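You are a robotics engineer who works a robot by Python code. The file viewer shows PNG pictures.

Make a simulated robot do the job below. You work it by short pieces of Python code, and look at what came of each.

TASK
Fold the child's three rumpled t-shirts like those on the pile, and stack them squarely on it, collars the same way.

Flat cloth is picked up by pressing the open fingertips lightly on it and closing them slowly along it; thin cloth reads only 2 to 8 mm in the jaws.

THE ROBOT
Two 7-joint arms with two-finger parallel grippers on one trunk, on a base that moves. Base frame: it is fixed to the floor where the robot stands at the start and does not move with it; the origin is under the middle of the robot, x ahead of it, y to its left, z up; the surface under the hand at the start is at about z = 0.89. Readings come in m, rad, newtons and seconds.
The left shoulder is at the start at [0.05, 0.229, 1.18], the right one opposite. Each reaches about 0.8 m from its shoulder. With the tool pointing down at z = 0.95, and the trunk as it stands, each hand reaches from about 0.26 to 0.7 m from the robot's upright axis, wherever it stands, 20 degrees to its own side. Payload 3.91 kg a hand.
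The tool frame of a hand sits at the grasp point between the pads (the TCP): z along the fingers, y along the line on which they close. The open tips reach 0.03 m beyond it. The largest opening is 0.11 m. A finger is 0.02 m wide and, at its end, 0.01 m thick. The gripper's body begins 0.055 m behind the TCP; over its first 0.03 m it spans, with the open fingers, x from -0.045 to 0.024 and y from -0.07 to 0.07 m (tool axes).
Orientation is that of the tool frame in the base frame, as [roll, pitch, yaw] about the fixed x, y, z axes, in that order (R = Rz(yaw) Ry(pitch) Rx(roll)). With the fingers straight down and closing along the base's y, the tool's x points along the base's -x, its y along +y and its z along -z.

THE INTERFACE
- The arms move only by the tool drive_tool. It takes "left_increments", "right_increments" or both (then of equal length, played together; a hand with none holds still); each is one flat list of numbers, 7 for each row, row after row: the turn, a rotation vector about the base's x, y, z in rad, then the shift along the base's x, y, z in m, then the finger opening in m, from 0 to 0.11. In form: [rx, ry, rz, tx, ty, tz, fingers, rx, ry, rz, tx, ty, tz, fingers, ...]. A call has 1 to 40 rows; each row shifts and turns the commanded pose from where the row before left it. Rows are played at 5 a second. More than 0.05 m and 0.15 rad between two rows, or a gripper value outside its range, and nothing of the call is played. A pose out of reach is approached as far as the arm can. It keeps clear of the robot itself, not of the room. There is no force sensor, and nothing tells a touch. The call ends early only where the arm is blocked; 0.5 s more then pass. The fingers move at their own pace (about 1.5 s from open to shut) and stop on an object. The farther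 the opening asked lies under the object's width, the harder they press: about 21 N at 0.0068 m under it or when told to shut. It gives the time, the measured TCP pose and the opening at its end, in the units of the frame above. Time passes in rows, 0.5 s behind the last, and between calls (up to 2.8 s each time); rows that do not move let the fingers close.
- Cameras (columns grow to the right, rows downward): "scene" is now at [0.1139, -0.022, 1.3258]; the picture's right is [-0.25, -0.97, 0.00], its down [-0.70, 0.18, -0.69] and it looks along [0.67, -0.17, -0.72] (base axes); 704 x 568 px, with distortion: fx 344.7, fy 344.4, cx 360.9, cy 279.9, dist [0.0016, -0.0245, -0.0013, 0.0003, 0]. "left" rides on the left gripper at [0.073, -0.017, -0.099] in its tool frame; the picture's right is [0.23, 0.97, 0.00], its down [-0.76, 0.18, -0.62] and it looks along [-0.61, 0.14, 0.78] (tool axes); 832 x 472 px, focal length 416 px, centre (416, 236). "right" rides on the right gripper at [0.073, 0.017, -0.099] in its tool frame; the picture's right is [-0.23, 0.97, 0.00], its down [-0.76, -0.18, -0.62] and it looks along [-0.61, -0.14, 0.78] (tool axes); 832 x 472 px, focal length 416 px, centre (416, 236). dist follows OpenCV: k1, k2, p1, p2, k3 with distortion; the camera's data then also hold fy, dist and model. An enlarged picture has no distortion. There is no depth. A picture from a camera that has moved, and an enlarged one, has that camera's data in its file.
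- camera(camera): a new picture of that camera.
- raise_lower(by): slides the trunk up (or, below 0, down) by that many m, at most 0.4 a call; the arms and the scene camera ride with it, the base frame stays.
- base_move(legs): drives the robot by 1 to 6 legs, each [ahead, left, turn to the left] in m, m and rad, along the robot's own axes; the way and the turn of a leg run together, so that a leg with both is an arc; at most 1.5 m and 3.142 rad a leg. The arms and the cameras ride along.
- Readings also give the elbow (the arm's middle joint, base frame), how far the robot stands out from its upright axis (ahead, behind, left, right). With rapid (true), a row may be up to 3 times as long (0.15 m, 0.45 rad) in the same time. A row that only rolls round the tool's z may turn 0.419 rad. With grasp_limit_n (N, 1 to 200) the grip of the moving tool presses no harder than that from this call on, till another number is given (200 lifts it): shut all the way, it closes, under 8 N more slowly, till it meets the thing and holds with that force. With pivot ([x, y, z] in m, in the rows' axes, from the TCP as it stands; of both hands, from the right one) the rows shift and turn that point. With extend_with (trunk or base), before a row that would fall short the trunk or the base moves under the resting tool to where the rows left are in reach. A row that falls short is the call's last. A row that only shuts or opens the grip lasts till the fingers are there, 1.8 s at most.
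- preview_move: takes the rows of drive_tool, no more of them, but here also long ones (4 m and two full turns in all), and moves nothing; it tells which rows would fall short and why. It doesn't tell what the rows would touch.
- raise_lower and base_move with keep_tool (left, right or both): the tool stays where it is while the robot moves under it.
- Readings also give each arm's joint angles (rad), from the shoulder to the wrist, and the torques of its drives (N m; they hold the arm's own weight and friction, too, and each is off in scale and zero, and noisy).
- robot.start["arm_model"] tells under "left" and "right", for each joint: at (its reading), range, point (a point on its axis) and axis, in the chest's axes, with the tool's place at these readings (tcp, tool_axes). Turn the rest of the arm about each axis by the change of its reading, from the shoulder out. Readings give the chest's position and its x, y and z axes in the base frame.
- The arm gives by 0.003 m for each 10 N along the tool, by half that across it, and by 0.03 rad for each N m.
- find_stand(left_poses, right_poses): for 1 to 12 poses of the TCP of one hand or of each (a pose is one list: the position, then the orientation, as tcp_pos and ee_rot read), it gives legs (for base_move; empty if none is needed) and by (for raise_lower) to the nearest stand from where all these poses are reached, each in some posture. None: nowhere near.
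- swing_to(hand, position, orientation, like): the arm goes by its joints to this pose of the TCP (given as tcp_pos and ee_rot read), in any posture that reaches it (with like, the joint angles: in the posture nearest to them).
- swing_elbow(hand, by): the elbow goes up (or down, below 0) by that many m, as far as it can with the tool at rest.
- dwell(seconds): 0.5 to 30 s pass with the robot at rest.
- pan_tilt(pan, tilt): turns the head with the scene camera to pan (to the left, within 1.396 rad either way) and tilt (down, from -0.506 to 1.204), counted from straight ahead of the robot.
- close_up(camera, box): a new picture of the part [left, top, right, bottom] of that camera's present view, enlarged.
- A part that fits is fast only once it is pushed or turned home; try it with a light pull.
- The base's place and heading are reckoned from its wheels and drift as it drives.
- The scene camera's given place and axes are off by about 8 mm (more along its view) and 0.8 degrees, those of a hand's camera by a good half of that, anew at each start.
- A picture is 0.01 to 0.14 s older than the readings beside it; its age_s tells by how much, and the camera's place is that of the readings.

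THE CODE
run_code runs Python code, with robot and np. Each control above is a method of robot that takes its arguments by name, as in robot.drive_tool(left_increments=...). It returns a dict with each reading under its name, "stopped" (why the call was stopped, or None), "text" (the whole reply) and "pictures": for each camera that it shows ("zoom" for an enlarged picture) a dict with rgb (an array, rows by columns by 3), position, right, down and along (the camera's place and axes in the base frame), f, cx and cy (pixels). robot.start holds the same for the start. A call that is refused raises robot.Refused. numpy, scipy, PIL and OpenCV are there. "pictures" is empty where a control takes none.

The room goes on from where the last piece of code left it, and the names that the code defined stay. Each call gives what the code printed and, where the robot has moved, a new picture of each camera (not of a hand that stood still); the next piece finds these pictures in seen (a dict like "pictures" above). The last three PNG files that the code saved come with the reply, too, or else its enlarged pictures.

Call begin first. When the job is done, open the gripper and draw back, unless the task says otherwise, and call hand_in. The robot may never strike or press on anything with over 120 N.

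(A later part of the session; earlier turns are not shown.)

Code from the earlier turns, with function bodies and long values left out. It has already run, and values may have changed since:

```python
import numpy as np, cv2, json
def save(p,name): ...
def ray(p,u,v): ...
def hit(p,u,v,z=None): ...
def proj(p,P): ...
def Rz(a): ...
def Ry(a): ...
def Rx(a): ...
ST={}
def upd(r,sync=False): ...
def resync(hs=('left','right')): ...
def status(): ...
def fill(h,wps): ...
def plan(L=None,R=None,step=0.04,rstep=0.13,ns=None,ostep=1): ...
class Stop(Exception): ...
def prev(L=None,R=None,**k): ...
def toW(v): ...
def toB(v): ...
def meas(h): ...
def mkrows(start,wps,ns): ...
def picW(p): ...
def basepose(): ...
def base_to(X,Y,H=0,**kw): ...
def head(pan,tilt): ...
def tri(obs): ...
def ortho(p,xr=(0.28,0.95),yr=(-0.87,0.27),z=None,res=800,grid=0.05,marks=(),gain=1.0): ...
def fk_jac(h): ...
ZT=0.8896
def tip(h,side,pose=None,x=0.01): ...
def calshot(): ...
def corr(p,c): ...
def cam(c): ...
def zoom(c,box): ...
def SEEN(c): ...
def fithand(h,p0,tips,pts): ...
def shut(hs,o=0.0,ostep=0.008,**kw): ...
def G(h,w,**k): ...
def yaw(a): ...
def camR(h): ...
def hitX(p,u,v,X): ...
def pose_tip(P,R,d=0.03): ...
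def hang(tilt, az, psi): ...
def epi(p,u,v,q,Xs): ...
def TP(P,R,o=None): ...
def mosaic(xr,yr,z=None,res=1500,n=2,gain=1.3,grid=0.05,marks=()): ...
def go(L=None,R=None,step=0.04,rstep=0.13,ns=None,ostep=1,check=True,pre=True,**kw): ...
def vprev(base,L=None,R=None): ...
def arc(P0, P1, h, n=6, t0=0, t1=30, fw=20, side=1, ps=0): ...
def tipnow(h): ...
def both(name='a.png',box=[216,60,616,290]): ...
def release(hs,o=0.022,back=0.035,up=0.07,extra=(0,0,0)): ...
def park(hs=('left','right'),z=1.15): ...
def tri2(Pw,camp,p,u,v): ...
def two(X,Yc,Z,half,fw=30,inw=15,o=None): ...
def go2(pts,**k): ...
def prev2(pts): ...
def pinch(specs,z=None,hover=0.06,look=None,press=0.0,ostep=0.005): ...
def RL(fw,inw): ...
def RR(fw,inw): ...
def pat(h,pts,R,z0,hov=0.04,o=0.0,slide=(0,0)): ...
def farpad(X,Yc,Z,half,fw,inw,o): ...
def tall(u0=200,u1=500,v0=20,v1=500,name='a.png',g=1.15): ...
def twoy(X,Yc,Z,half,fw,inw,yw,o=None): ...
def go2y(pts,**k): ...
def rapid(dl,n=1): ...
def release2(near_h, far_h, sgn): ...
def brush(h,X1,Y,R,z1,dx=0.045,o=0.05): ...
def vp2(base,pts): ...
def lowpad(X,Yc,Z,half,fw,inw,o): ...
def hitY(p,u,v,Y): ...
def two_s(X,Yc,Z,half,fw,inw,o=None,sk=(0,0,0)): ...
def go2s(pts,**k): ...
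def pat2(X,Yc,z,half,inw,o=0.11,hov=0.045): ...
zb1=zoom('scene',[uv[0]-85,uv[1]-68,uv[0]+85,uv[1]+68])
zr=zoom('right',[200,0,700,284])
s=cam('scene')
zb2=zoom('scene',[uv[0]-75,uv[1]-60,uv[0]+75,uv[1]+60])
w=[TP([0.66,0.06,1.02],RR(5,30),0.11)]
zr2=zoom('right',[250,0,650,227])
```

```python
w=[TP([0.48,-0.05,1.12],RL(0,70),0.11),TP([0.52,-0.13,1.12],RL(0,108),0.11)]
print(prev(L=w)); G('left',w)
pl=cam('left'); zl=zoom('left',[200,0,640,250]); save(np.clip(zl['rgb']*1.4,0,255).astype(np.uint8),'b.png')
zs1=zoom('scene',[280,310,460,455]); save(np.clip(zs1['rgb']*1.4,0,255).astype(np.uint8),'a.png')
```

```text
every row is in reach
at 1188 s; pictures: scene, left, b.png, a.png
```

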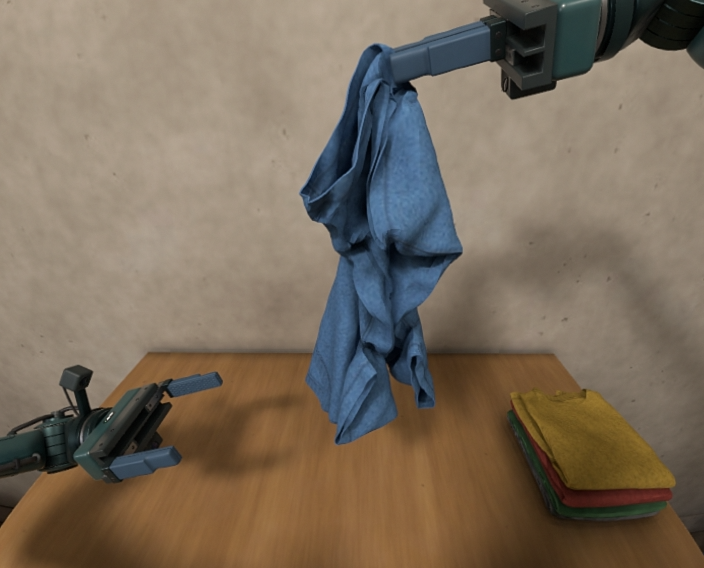

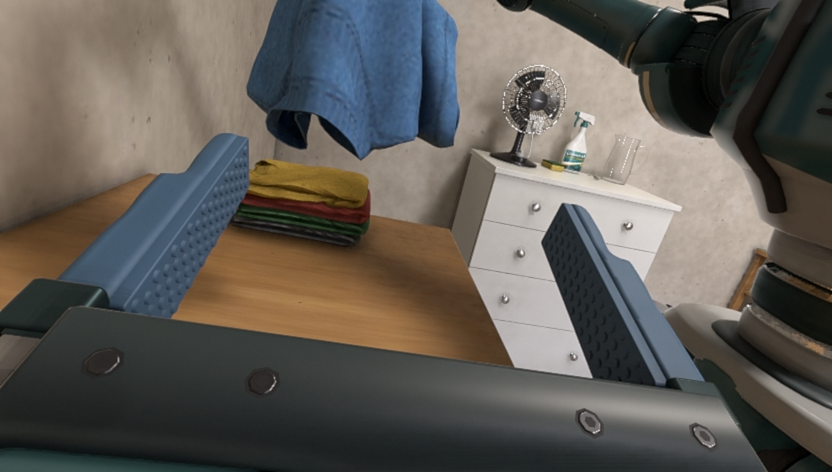

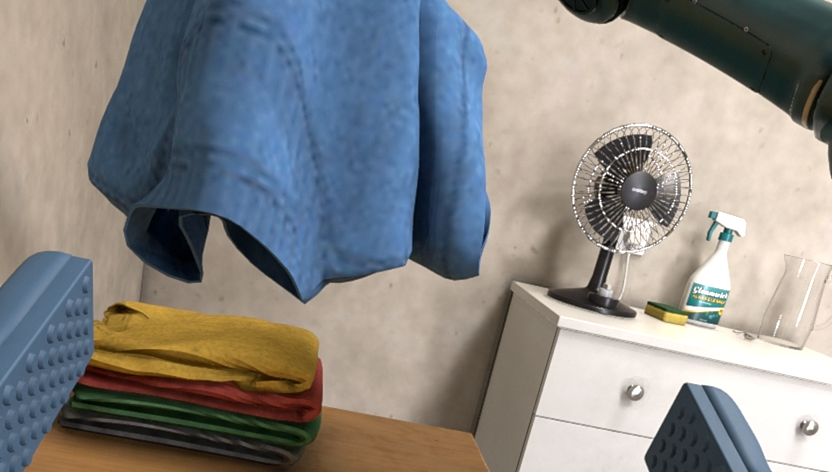

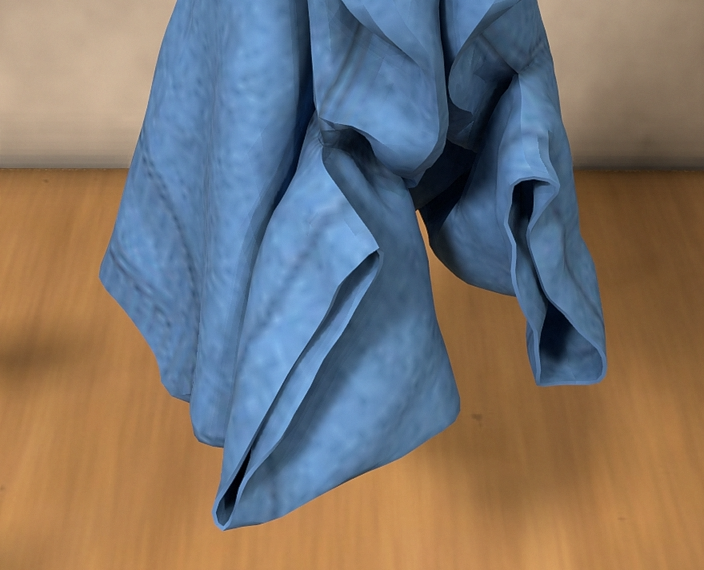

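```python
print('corner',tri([(zs1,222,528),(zl,480,275)]),tri([(zs1,222,528),(zl,487,238)]))
print('collar peak',tri([(zs1,175,398),(zl,305,301)]))
Rg=Rz(55)@RL(0,95)
w=[TP([0.42,-0.2,1.10],Rz(30)@RL(0,100),0.06),TP([0.40,-0.27,1.09],Rg,0.06)]
print(prev(L=w)); G('left',w); upd(robot.dwell(seconds=1))
pl2=cam('left'); zl2=zoom('left',[200,0,640,250]); save(np.clip(zl2['rgb']*1.4,0,255).astype(np.uint8),'b.png')
zs1=zoom('scene',[280,310,460,455]); save(np.clip(zs1['rgb']*1.4,0,255).astype(np.uint8),'a.png'); status()
```

```text
corner (array([ 0.4747, -0.3016,  1.1212]), [0.0001, 0.0001]) (array([ 0.4715, -0.3032,  1.1326]), [0.0048, 0.0048])
collar peak (array([ 0.5403, -0.28  ,  1.1009]), [0.0002, 0.0002])
every row is in reach
left p [ 0.3758 -0.2529  1.0845] err [ 0.0003 -0.     -0.0029] rerr 0.006 open 0.06 q [-0.57  0.45 -0.43  2.51 -0.   -0.14 -3.03] elb [-0.02  0.03  1.02]
right p [ 0.5385 -0.3821  1.4885] err [ 0.0002  0.     -0.0001] rerr 0.002 open 0.0033 q [ 1.92  0.69 -1.19  1.44 -0.64  1.02 -0.93] elb [ 0.27 -0.77  1.36]
t 1192.8 base [0.0321, -0.3373, -0.102] chest [0.0338, -0.3338, 1.2658]
at 1193 s; pictures: scene, left, b.png, a.png
```

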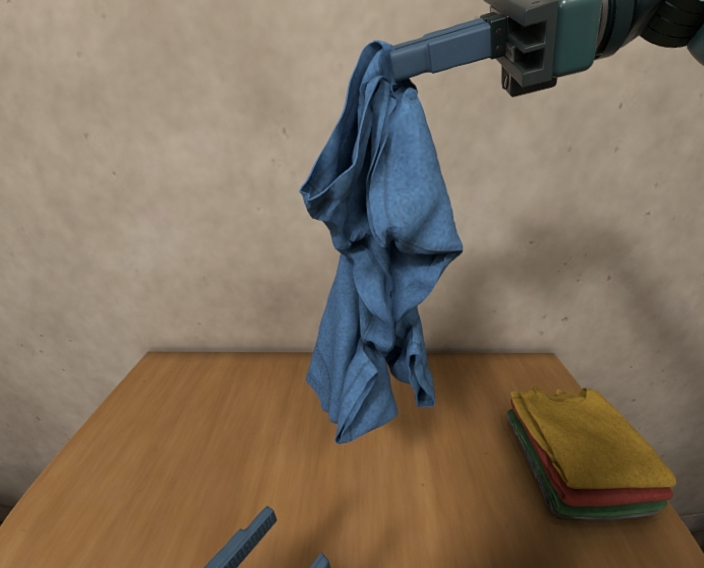

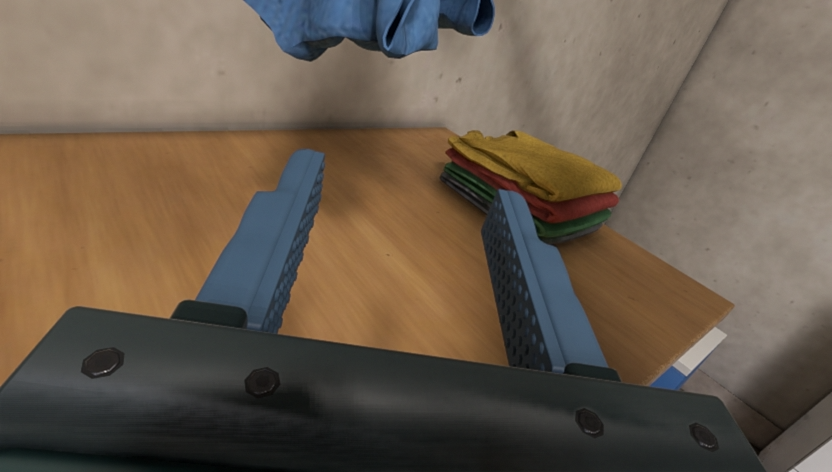

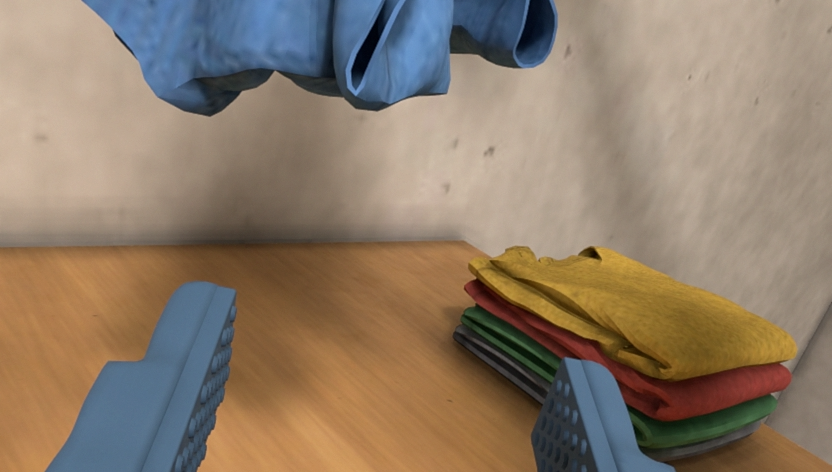

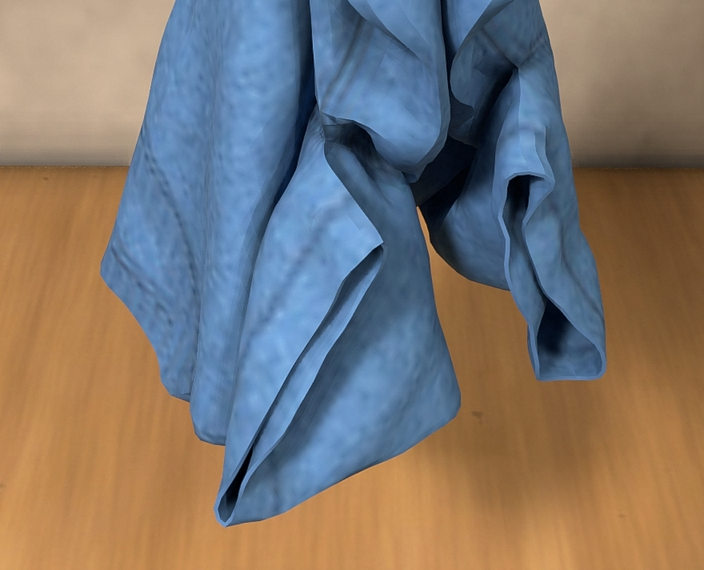

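```python
print('near',tri([(zs1,222,526),(zl2,352,97)]))
print('far',tri([(zs1,540,380),(zl2,520,68)]),tri([(zs1,605,372),(zl2,550,55)]))
G('left',[TP([0.42,-0.2,1.08],Rz(30)@RL(0,100),0.06),TP([0.45,-0.08,1.10],RL(0,90),0.06)])
base_to(-0.05,-0.42,0,keep_tool='right'); status()
Rg=Rz(65)@RL(0,120)
print(prev(L=[TP([0.42,-0.25,1.05],Rz(35)@RL(0,105)),TP([0.46,-0.37,1.06],Rg),TP([0.55,-0.41,1.14],Rg)]))
```

```text
near (array([ 0.4724, -0.3023,  1.1219]), [0.0008, 0.0008])
far (array([ 0.5164, -0.3972,  1.1303]), [0.0029, 0.0029]) (array([ 0.5188, -0.4154,  1.1343]), [0.0004, 0.0004])
base [-0.052  -0.4179 -0.0842] None
left p [ 0.3363 -0.1378  1.0991] err [0. 0. 0.] rerr 0.000 open 0.06 q [ 0.28  1.26 -0.54  1.65 -0.28  1.33 -1.79] elb [0.06 0.1  1.17]
right p [ 0.5372 -0.3838  1.4898] err [0. 0. 0.] rerr 0.000 open 0.0033 q [ 1.93  0.17 -1.2   0.67 -0.68  1.2  -1.21] elb [ 0.22 -0.71  1.38]
t 1198.7 base [-0.0937, -0.4106, -0.102] chest [-0.0887, -0.4089, 1.2661]
every row is in reach
at 1199 s; pictures: scene, left
```

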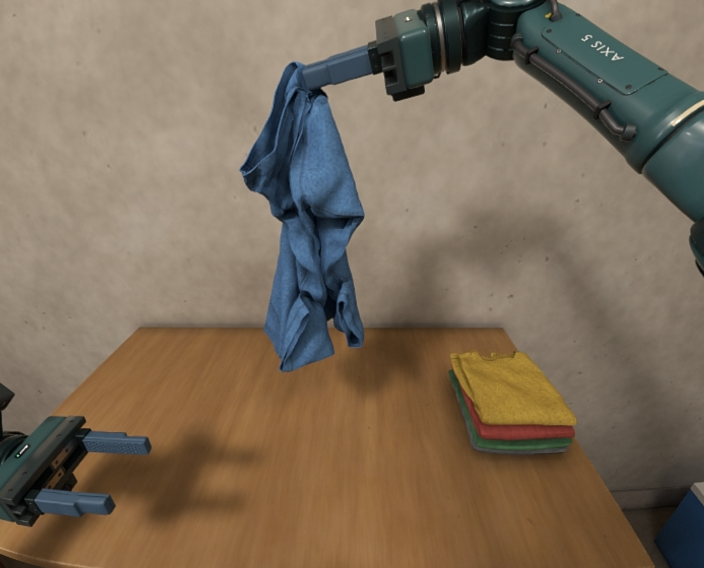

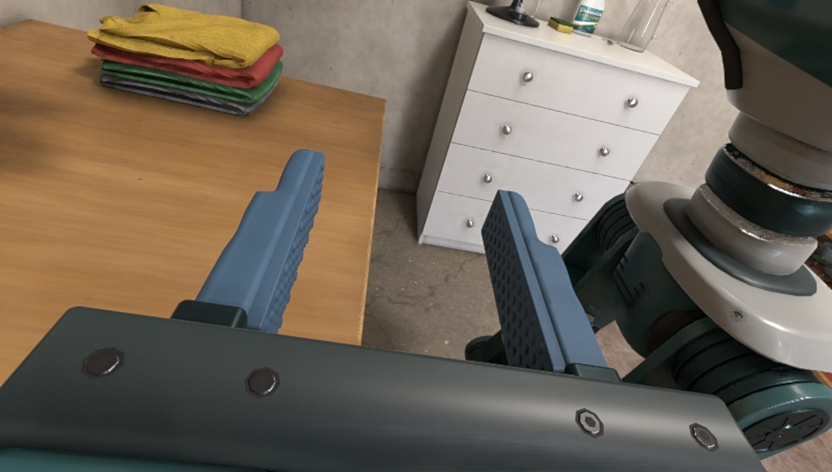

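```python
P=np.array([0.518,-0.408,1.134]); d=Rg[:,2]
G('left',[TP([0.40,-0.25,1.06],Rz(35)@RL(0,105),0.06),TP(P-d*0.09,Rg,0.06),TP(P-d*0.04,Rg,0.06)],step=[0.04,0.03,0.015]); upd(robot.dwell(seconds=1)); status()
zl2=zoom('left',[200,0,640,250]); save(np.clip(zl2['rgb']*1.4,0,255).astype(np.uint8),'b.png')
zs1=zoom('scene',[260,270,420,399]); save(np.clip(zs1['rgb']*1.4,0,255).astype(np.uint8),'a.png')
print(proj(zl2,P),proj(zs1,P))
```

```text
left p [ 0.4641 -0.3825  1.0973] err [ 0.0011 -0.0001 -0.0017] rerr 0.005 open 0.06 q [ 0.06 -0.02 -0.38  1.73 -0.13  0.3  -2.99] elb [ 0.02 -0.2   0.96]
right p [ 0.5372 -0.3842  1.4898] err [-0.0001 -0.0004  0.    ] rerr 0.000 open 0.0033 q [ 1.93  0.17 -1.2   0.67 -0.68  1.2  -1.2 ] elb [ 0.22 -0.71  1.38]
t 1204.8 base [-0.0938, -0.4107, -0.102] chest [-0.0888, -0.4091, 1.2665]
[[389.3368 269.8295]] [[423.3157 337.8823]]
at 1205 s; pictures: scene, left, b.png, a.png
```

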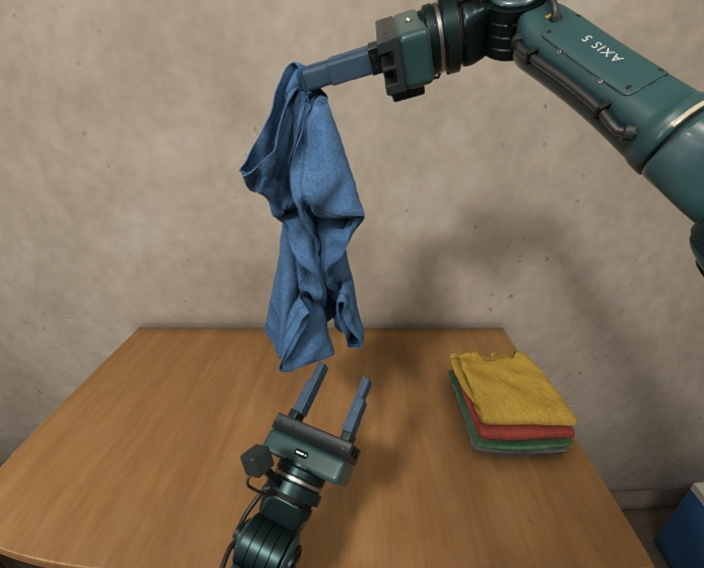

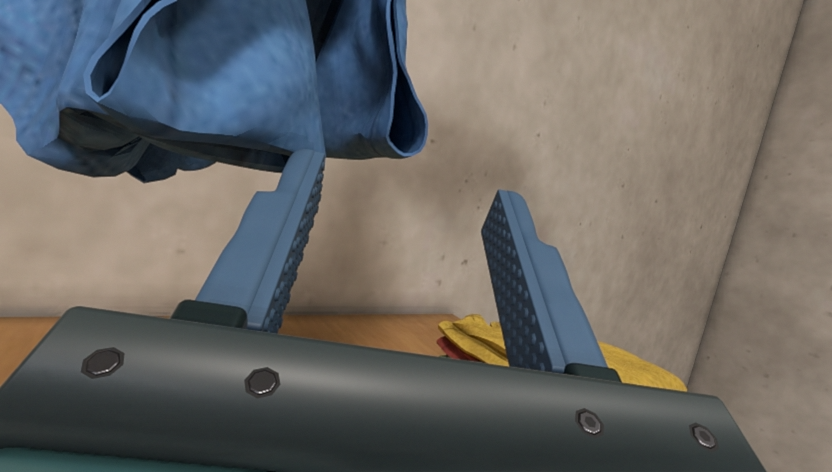

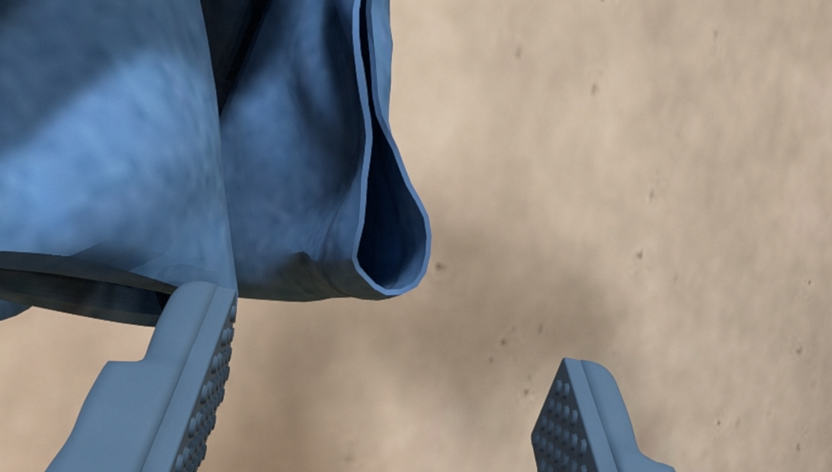

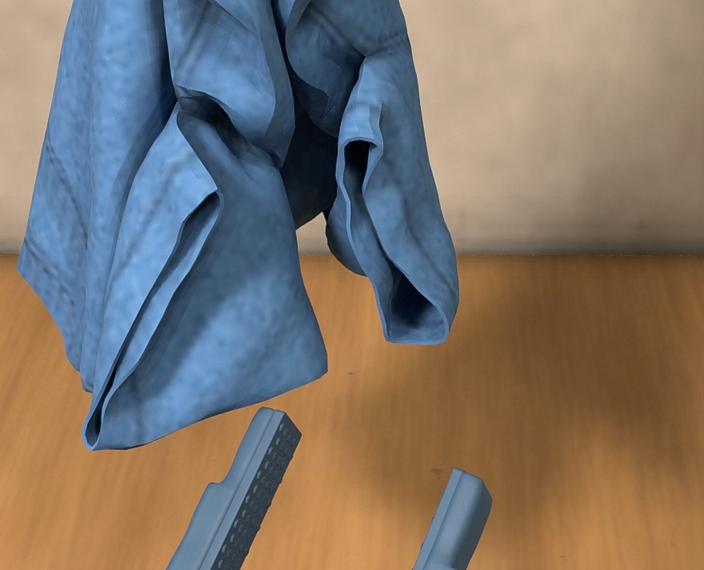

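```python
G('left',[TP(P-d*0.02,Rg,0.044),TP(P+d*0.022+[0.003,0.004,0.002],Rg,0.044)],step=0.008)
shut('left')
zs1=zoom('scene',[260,270,420,399]); save(np.clip(zs1['rgb']*1.4,0,255).astype(np.uint8),'a.png')
```

```text
open [0.0023]
at 1210 s; pictures: scene, left, a.png
```

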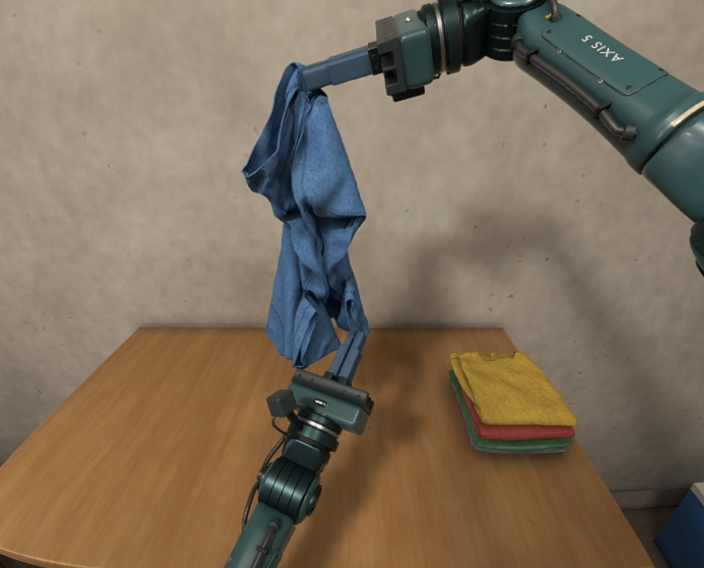

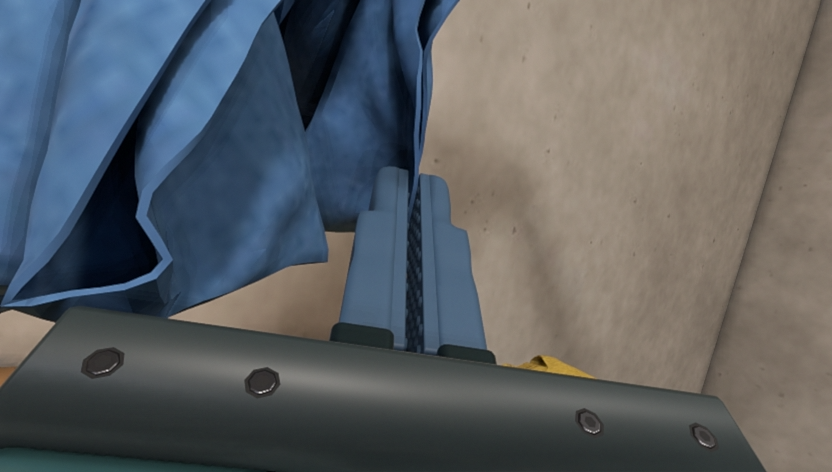

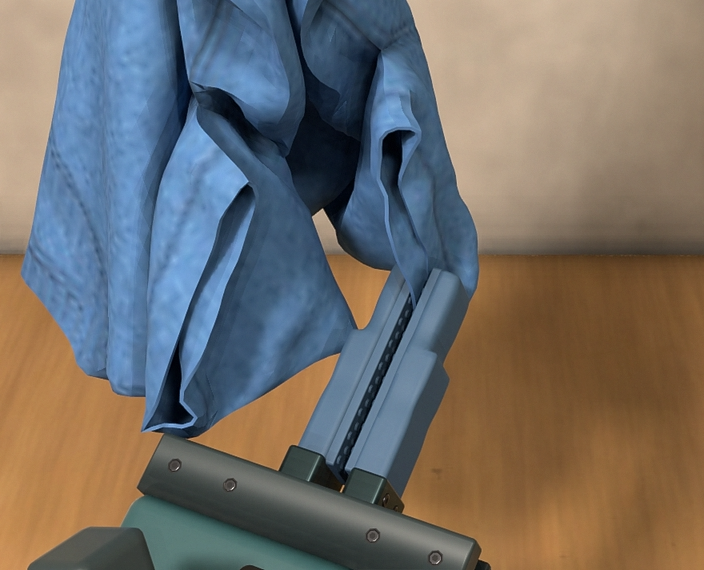

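```python
L=[TP([0.44,-0.39,1.17],Rz(55)@RL(0,108)),TP([0.42,-0.33,1.24],Rz(40)@RL(0,92)),TP([0.44,-0.27,1.35],RL(22,75))]
R=[TP([0.54,-0.40,1.45],RR(20,72)),TP([0.54,-0.47,1.40],RR(20,68)),TP([0.51,-0.52,1.32],RR(20,60))]
print(prev(L=L,R=R)); go(L=L,R=R,step=0.02); status()
```

```text
every row is in reach
left p [ 0.4392 -0.2407  1.3547] err [ 0.0021  0.0003 -0.0025] rerr 0.002 open 0.0023 q [ 2.31  1.   -2.18  1.58  0.07  1.03 -1.77] elb [0.15 0.05 1.38]
right p [ 0.5054 -0.546   1.3333] err [ 0.0005 -0.0001 -0.0008] rerr 0.005 open 0.0033 q [ 1.7   0.77 -1.27  1.35 -0.82  1.18 -1.18] elb [ 0.15 -0.87  1.31]
t 1215.0 base [-0.0938, -0.4107, -0.102] chest [-0.0897, -0.4091, 1.2669]
at 1215 s; pictures: scene, right, left
```

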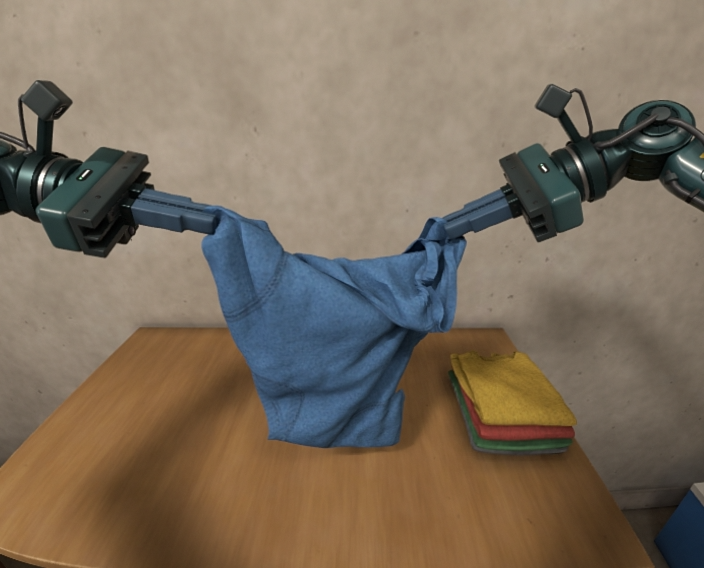

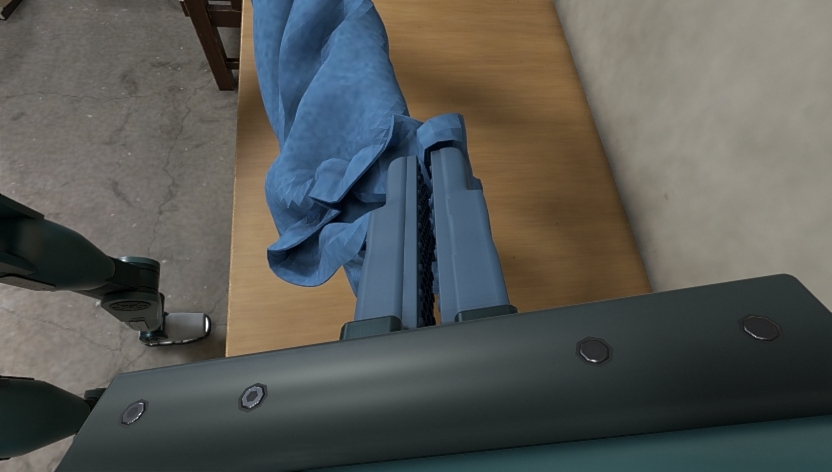

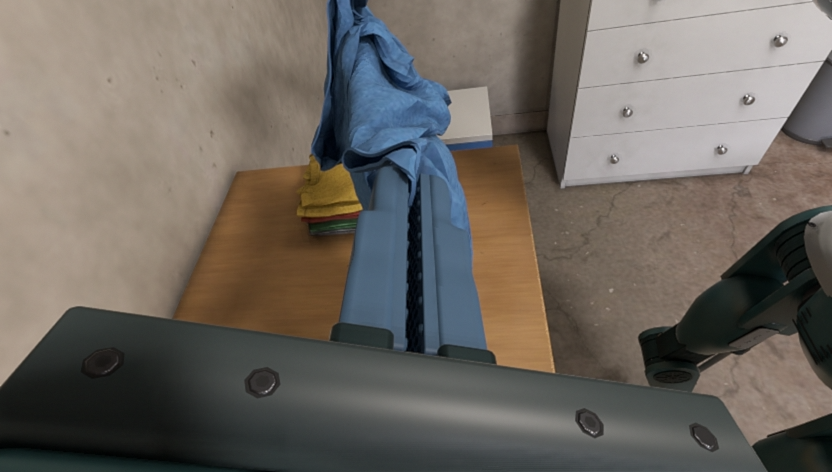

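```python
L=[TP([0.46,-0.27,1.45],RL(20,70)),TP([0.47,-0.28,1.51],RL(20,70))]
R=[TP([0.50,-0.50,1.24],RR(15,55)),TP([0.50,-0.44,1.22],RR(10,50))]
print(prev(L=L,R=R)); go(L=L,R=R,step=0.02)
G('right',[TP([0.50,-0.44,1.22],RR(10,50),0.04),TP([0.50,-0.44,1.22],RR(10,50),0.04),TP([0.48,-0.52,1.27],RR(10,50),0.06),TP([0.44,-0.62,1.27],RR(10,50),0.06)],ns=[3,2,3,3])
base_to(0.05,-0.29,0); head(0,0.45); upd(robot.dwell(seconds=2)); print(tipnow('left'))
zs=tall(210,510,20,540)
```

```text
every row is in reach
base [ 0.0509 -0.2914 -0.1988] None
[ 0.5691 -0.154   1.5081]
at 1229 s; pictures: scene, right, left, a.png
```

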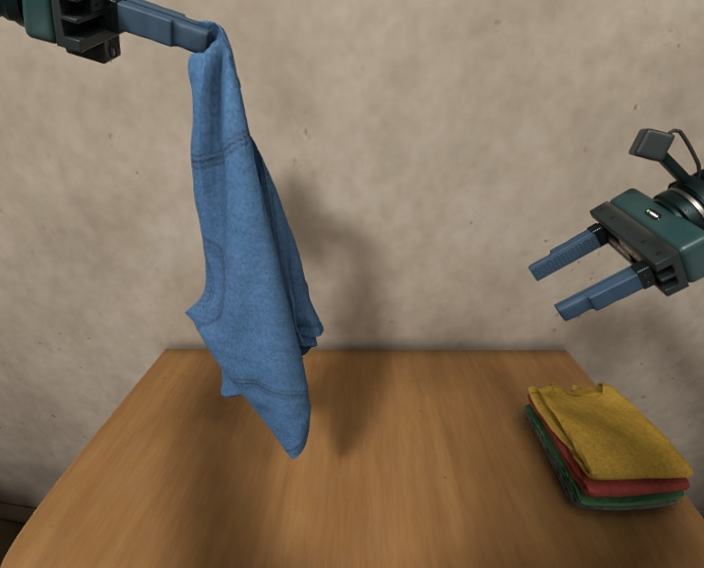

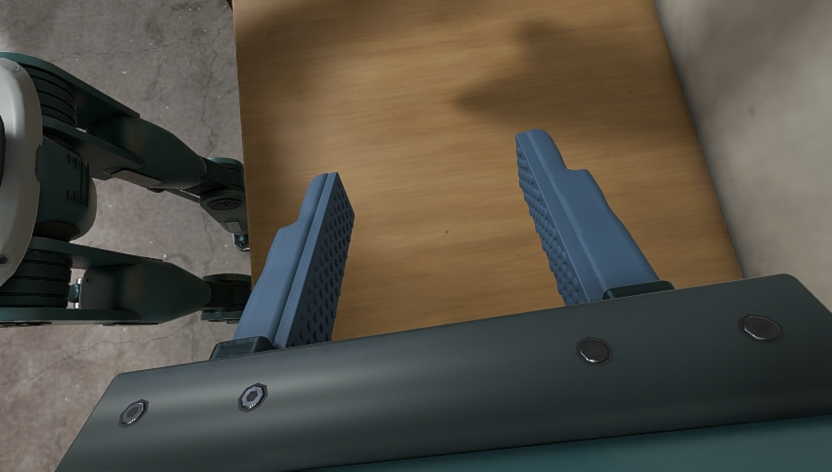

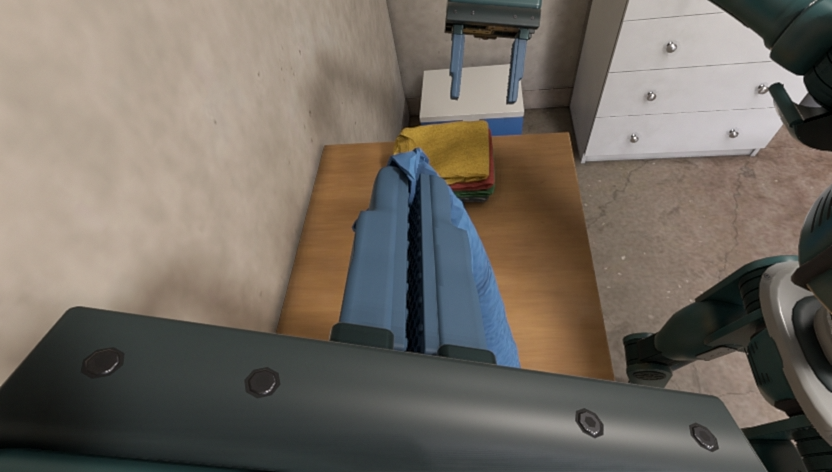

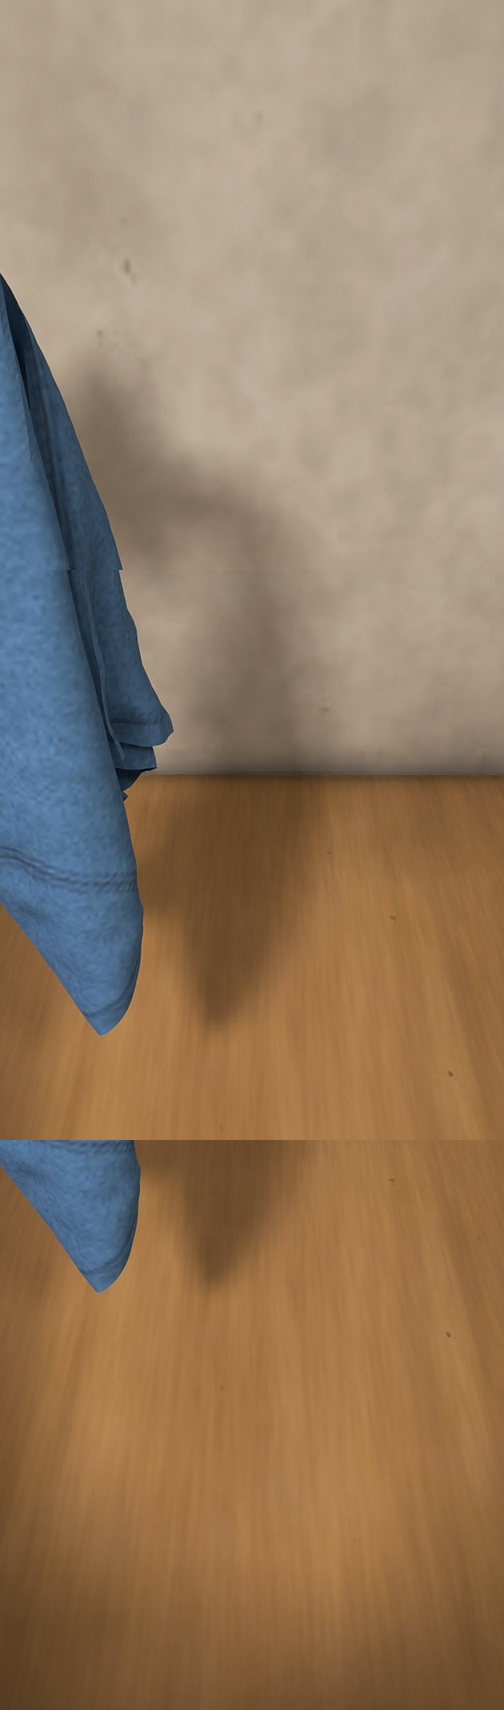

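```python
T=[0.54,-0.27,1.50]
w=[TP([0.56,-0.22,1.50],RL(40,35)),TP(T,Ry(-48)@yaw(100)),TP(T,Ry(-48)@yaw(150)),TP(T,Ry(-48)@yaw(200)),TP(T,Ry(-48)@yaw(235))]
print(prev(L=w))
G('left',w,step=0.02,rstep=0.1); upd(robot.dwell(seconds=2.5)); status()
zs=tall(200,500,20,500)
```

```text
every row is in reach
left p [ 0.518  -0.2694  1.5203] err [0.0003 0.0006 0.0002] rerr 0.003 open 0.0023 q [ 2.72  0.18 -1.89  1.28 -1.19  1.42  1.98] elb [ 0.23 -0.05  1.55]
right p [ 0.538  -0.5145  1.2871] err [ 0.0012  0.0013 -0.0021] rerr 0.004 open 0.0605 q [ 1.73  1.07 -1.34  1.57 -0.81  1.36 -1.08] elb [ 0.19 -0.8   1.3 ]
t 1243.1 base [0.0217, -0.2946, -0.104] chest [0.0236, -0.2939, 1.2665]
at 1243 s; pictures: scene, left, a.png
```

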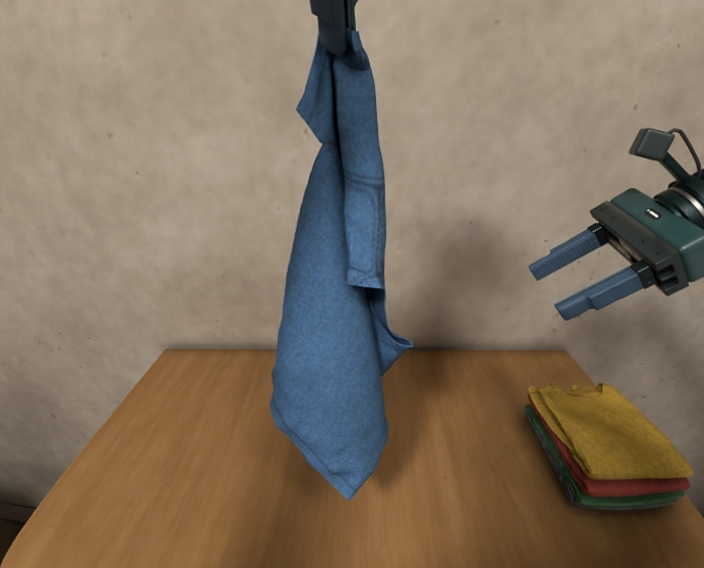

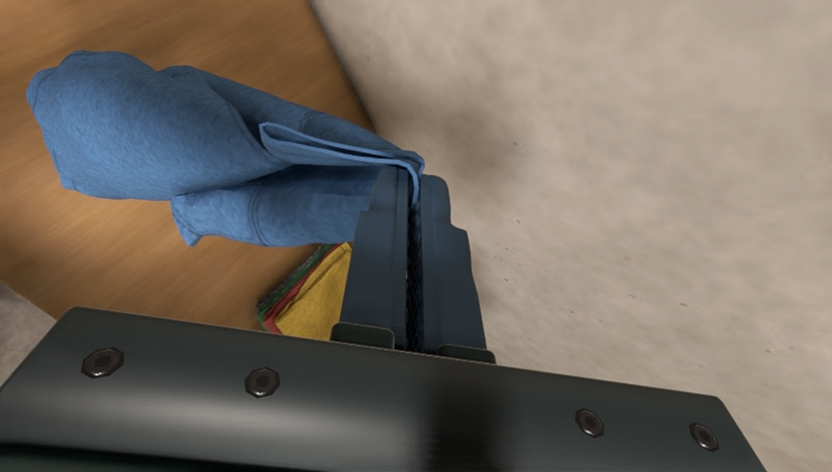

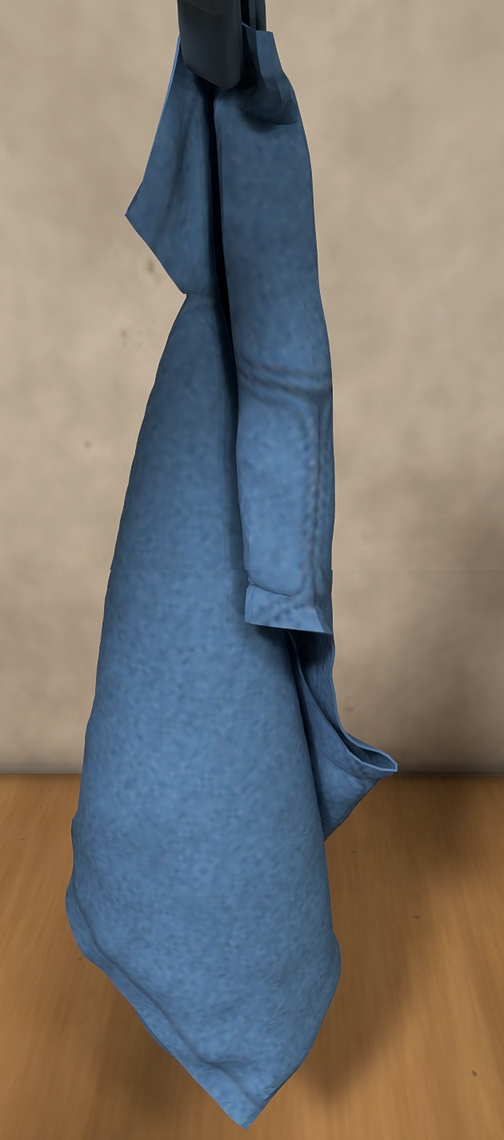

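```python
w=[TP([0.52,-0.52,1.18],RR(0,85),0.11),TP([0.54,-0.47,1.15],RR(0,108),0.11)]
print(prev(R=w)); G('right',w); upd(robot.dwell(seconds=1))
zr=zoom('right',[180,0,680,284]); save(np.clip(zr['rgb']*1.4,0,255).astype(np.uint8),'b.png')
zs1=zoom('scene',[300,270,460,399]); save(np.clip(zs1['rgb']*1.4,0,255).astype(np.uint8),'a.png')
```

```text
every row is in reach
at 1248 s; pictures: scene, right, b.png, a.png
```

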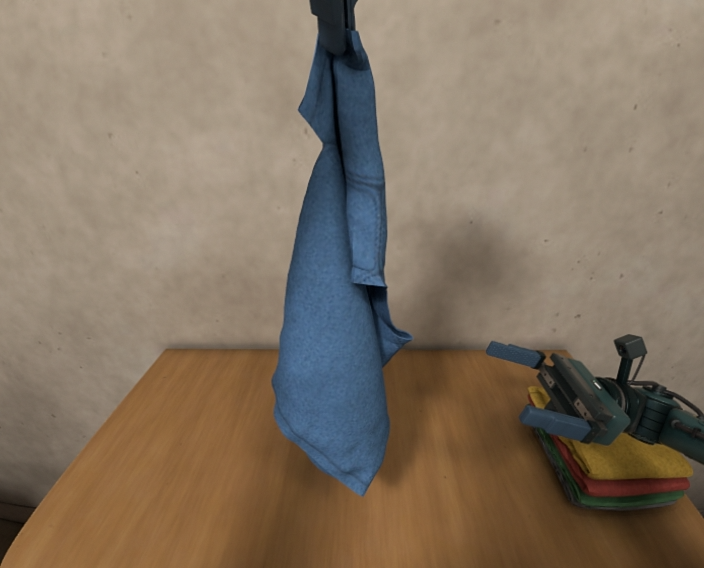

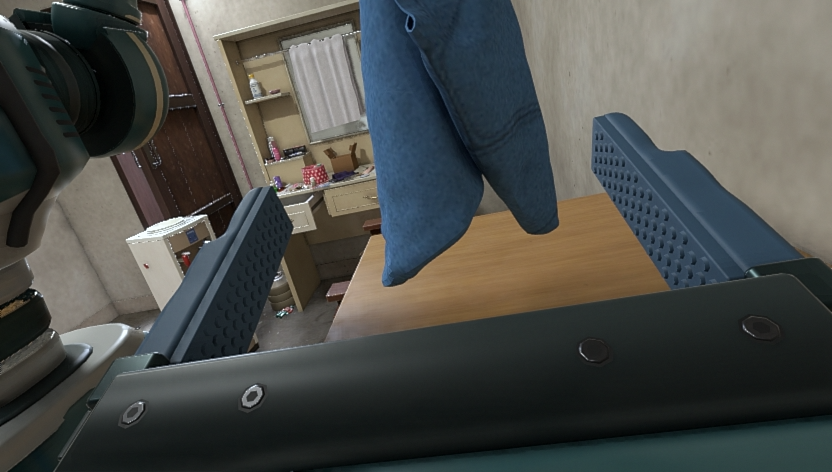

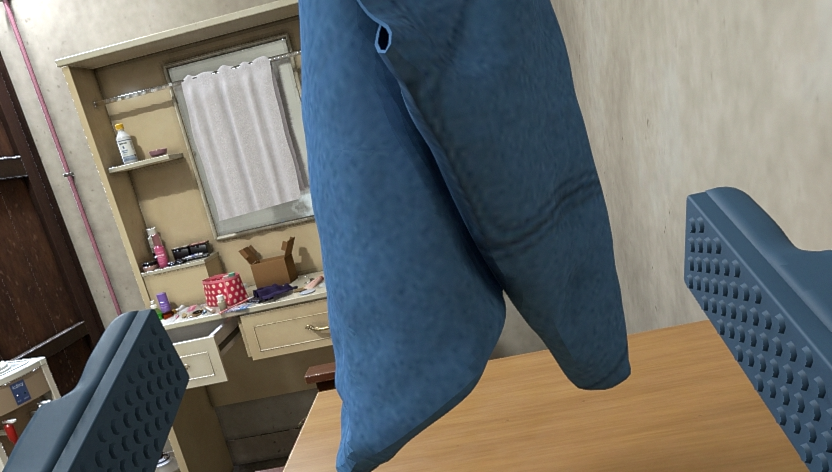

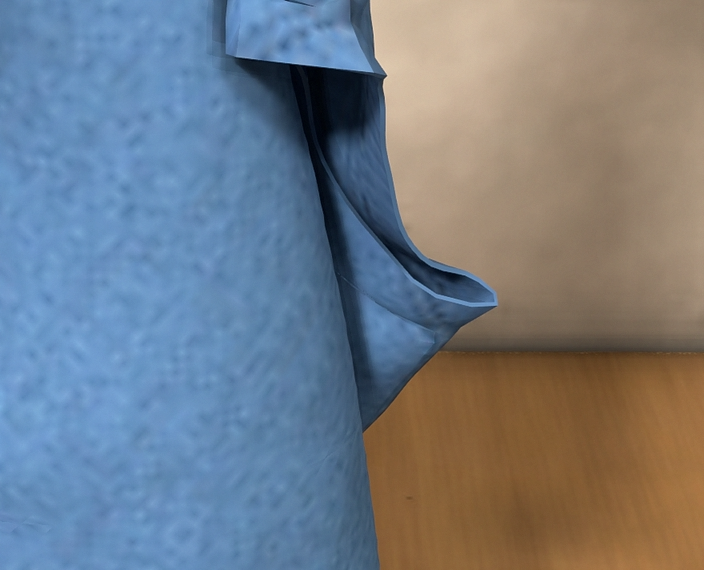

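```python
Pk,e=tri([(zr,383,52),(zs1,497,303)]); print('peak',Pk,e)
Rv=Rz(-32)@RR(0,112)
w=[TP([0.50,-0.45,1.15],Rv,0.11)]
print(prev(R=w)); G('right',w); upd(robot.dwell(seconds=1.5))
zr2=zoom('right',[180,0,680,284]); save(np.clip(zr2['rgb']*1.6,0,255).astype(np.uint8),'b.png'); status()
print(proj(zr2,Pk))
```

```text
peak [ 0.5367 -0.3494  1.2075] [0.0004, 0.0004]
every row is in reach
left p [ 0.5183 -0.2691  1.5199] err [ 0.0006  0.0009 -0.0002] rerr 0.003 open 0.0023 q [ 2.72  0.18 -1.89  1.28 -1.2   1.42  1.98] elb [ 0.23 -0.05  1.54]
right p [ 0.4866 -0.4729  1.139 ] err [0.0014 0.0007 0.0002] rerr 0.001 open 0.1098 q [ 0.47  1.2  -0.98  1.98  0.66  0.71 -2.73] elb [ 0.09 -0.82  1.16]
t 1250.8 base [0.0217, -0.2946, -0.104] chest [0.024, -0.2927, 1.2667]
[[329.8501  89.5954]]
at 1251 s; pictures: scene, right, b.png
```

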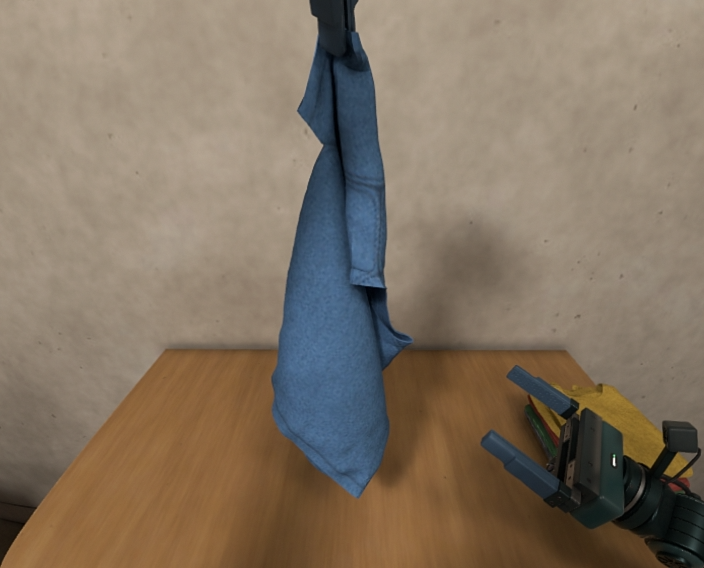

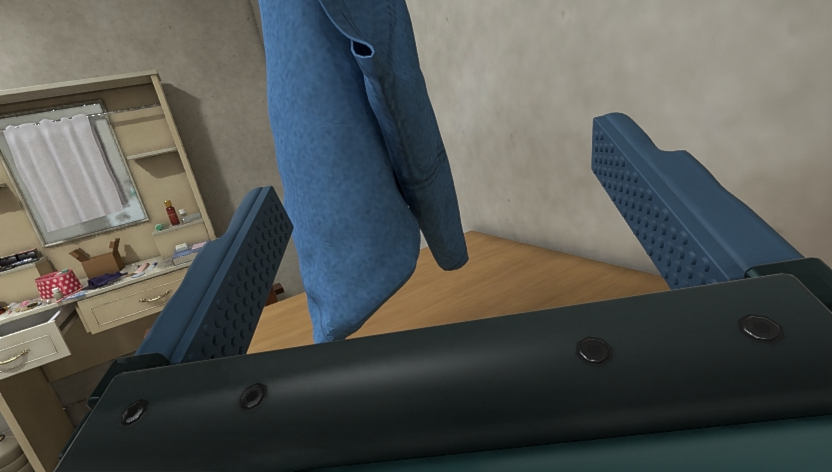

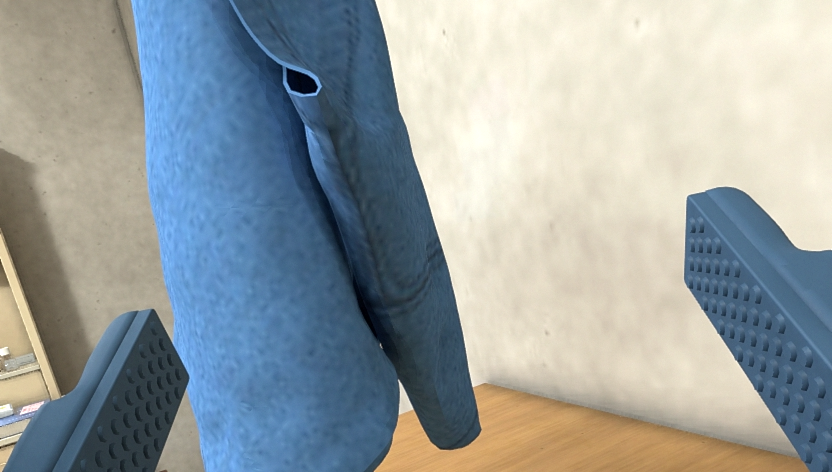

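```python
Pk,e=tri([(zr,383,52),(zr2,305,95)]); print('peak',Pk,e)
J,e=tri([(zr,487,247),(zr2,386,305)]); print('junction',J,e,np.linalg.norm(J-Pk))
print('cuff',tri([(zr,590,388),(zr2,445,448)]))
print('armhole far',tri([(zr,597,178),(zr2,440,245)]))
print('hem corner',tri([(cam('right'),330,340),(cam('scene'),358,496)]))
for i in range(4):
    upd(robot.dwell(seconds=0.5)); q=zoom('right',[180,0,680,284]); im=q['rgb'].astype(int); m_=(im[...,2]>im[...,0]+20); row=m_[440,250:600]; print(np.nonzero(row)[0][-1]+250)
```

```text
peak [ 0.5354 -0.3305  1.2096] [0.0005, 0.0005]
junction [ 0.5617 -0.3022  1.126 ] [0.0007, 0.0007] 0.09211500403832856
cuff (array([ 0.6069, -0.2418,  1.0262]), [0.0007, 0.0007])
armhole far (array([ 0.6198, -0.2586,  1.1404]), [0.0003, 0.0003])
hem corner (array([ 0.4715, -0.2843,  1.0234]), [0.0054, 0.0054])
392
389
380
371
at 1253 s; pictures: scene, 1438_zoom.png, 1440_zoom.png, 1442_zoom.png
```

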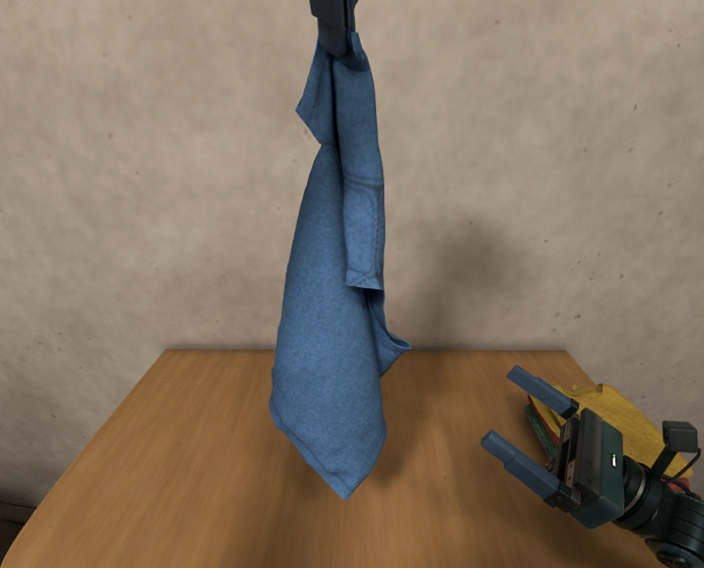

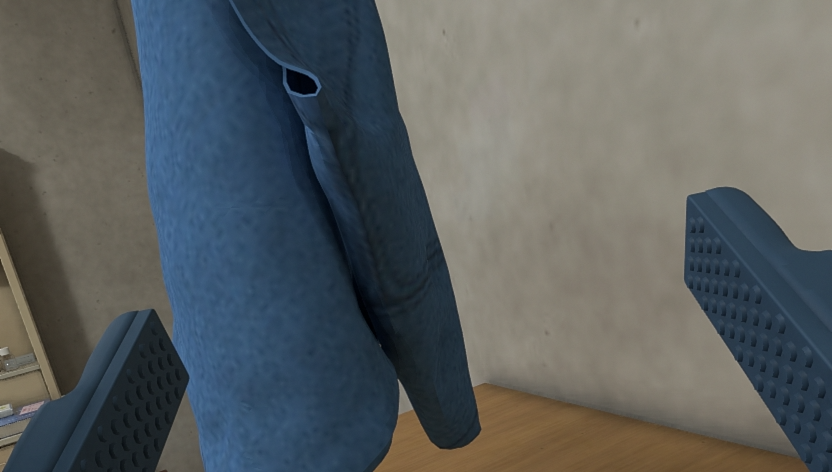

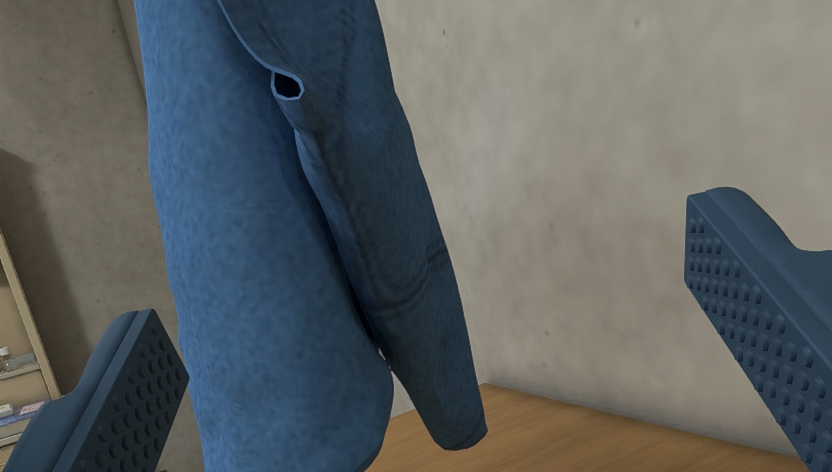

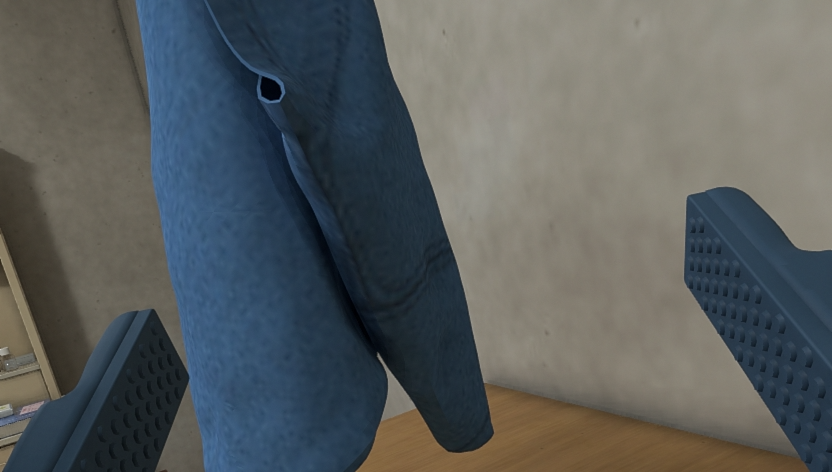

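```python
upd(robot.dwell(seconds=12))
zr2=zoom('right',[180,0,680,284]); save(np.clip(zr2['rgb']*1.6,0,255).astype(np.uint8),'a.png')
Rg=Rz(-12)@RR(0,115)
G('right',[TP([0.545,-0.42,1.13],Rg,0.11)])
zr=zoom('right',[180,0,680,284]); save(np.clip(zr['rgb']*1.6,0,255).astype(np.uint8),'b.png')
zs1=zoom('scene',[300,270,460,399]); save(np.clip(zs1['rgb']*1.4,0,255).astype(np.uint8),'c.png'); status()
```

```text
left p [ 0.5178 -0.2694  1.5201] err [0.     0.0006 0.    ] rerr 0.003 open 0.0023 q [ 2.72  0.18 -1.89  1.28 -1.2   1.42  1.98] elb [ 0.23 -0.05  1.54]
right p [ 0.5415 -0.445   1.1166] err [ 0.0021  0.0016 -0.0007] rerr 0.007 open 0.1098 q [ 0.79  0.91 -1.18  1.5   0.27  1.06 -2.22] elb [ 0.18 -0.77  1.13]
t 1266.4 base [0.0217, -0.2947, -0.104] chest [0.0236, -0.2928, 1.2668]
at 1267 s; pictures: scene, right, a.png, b.png, c.png
```

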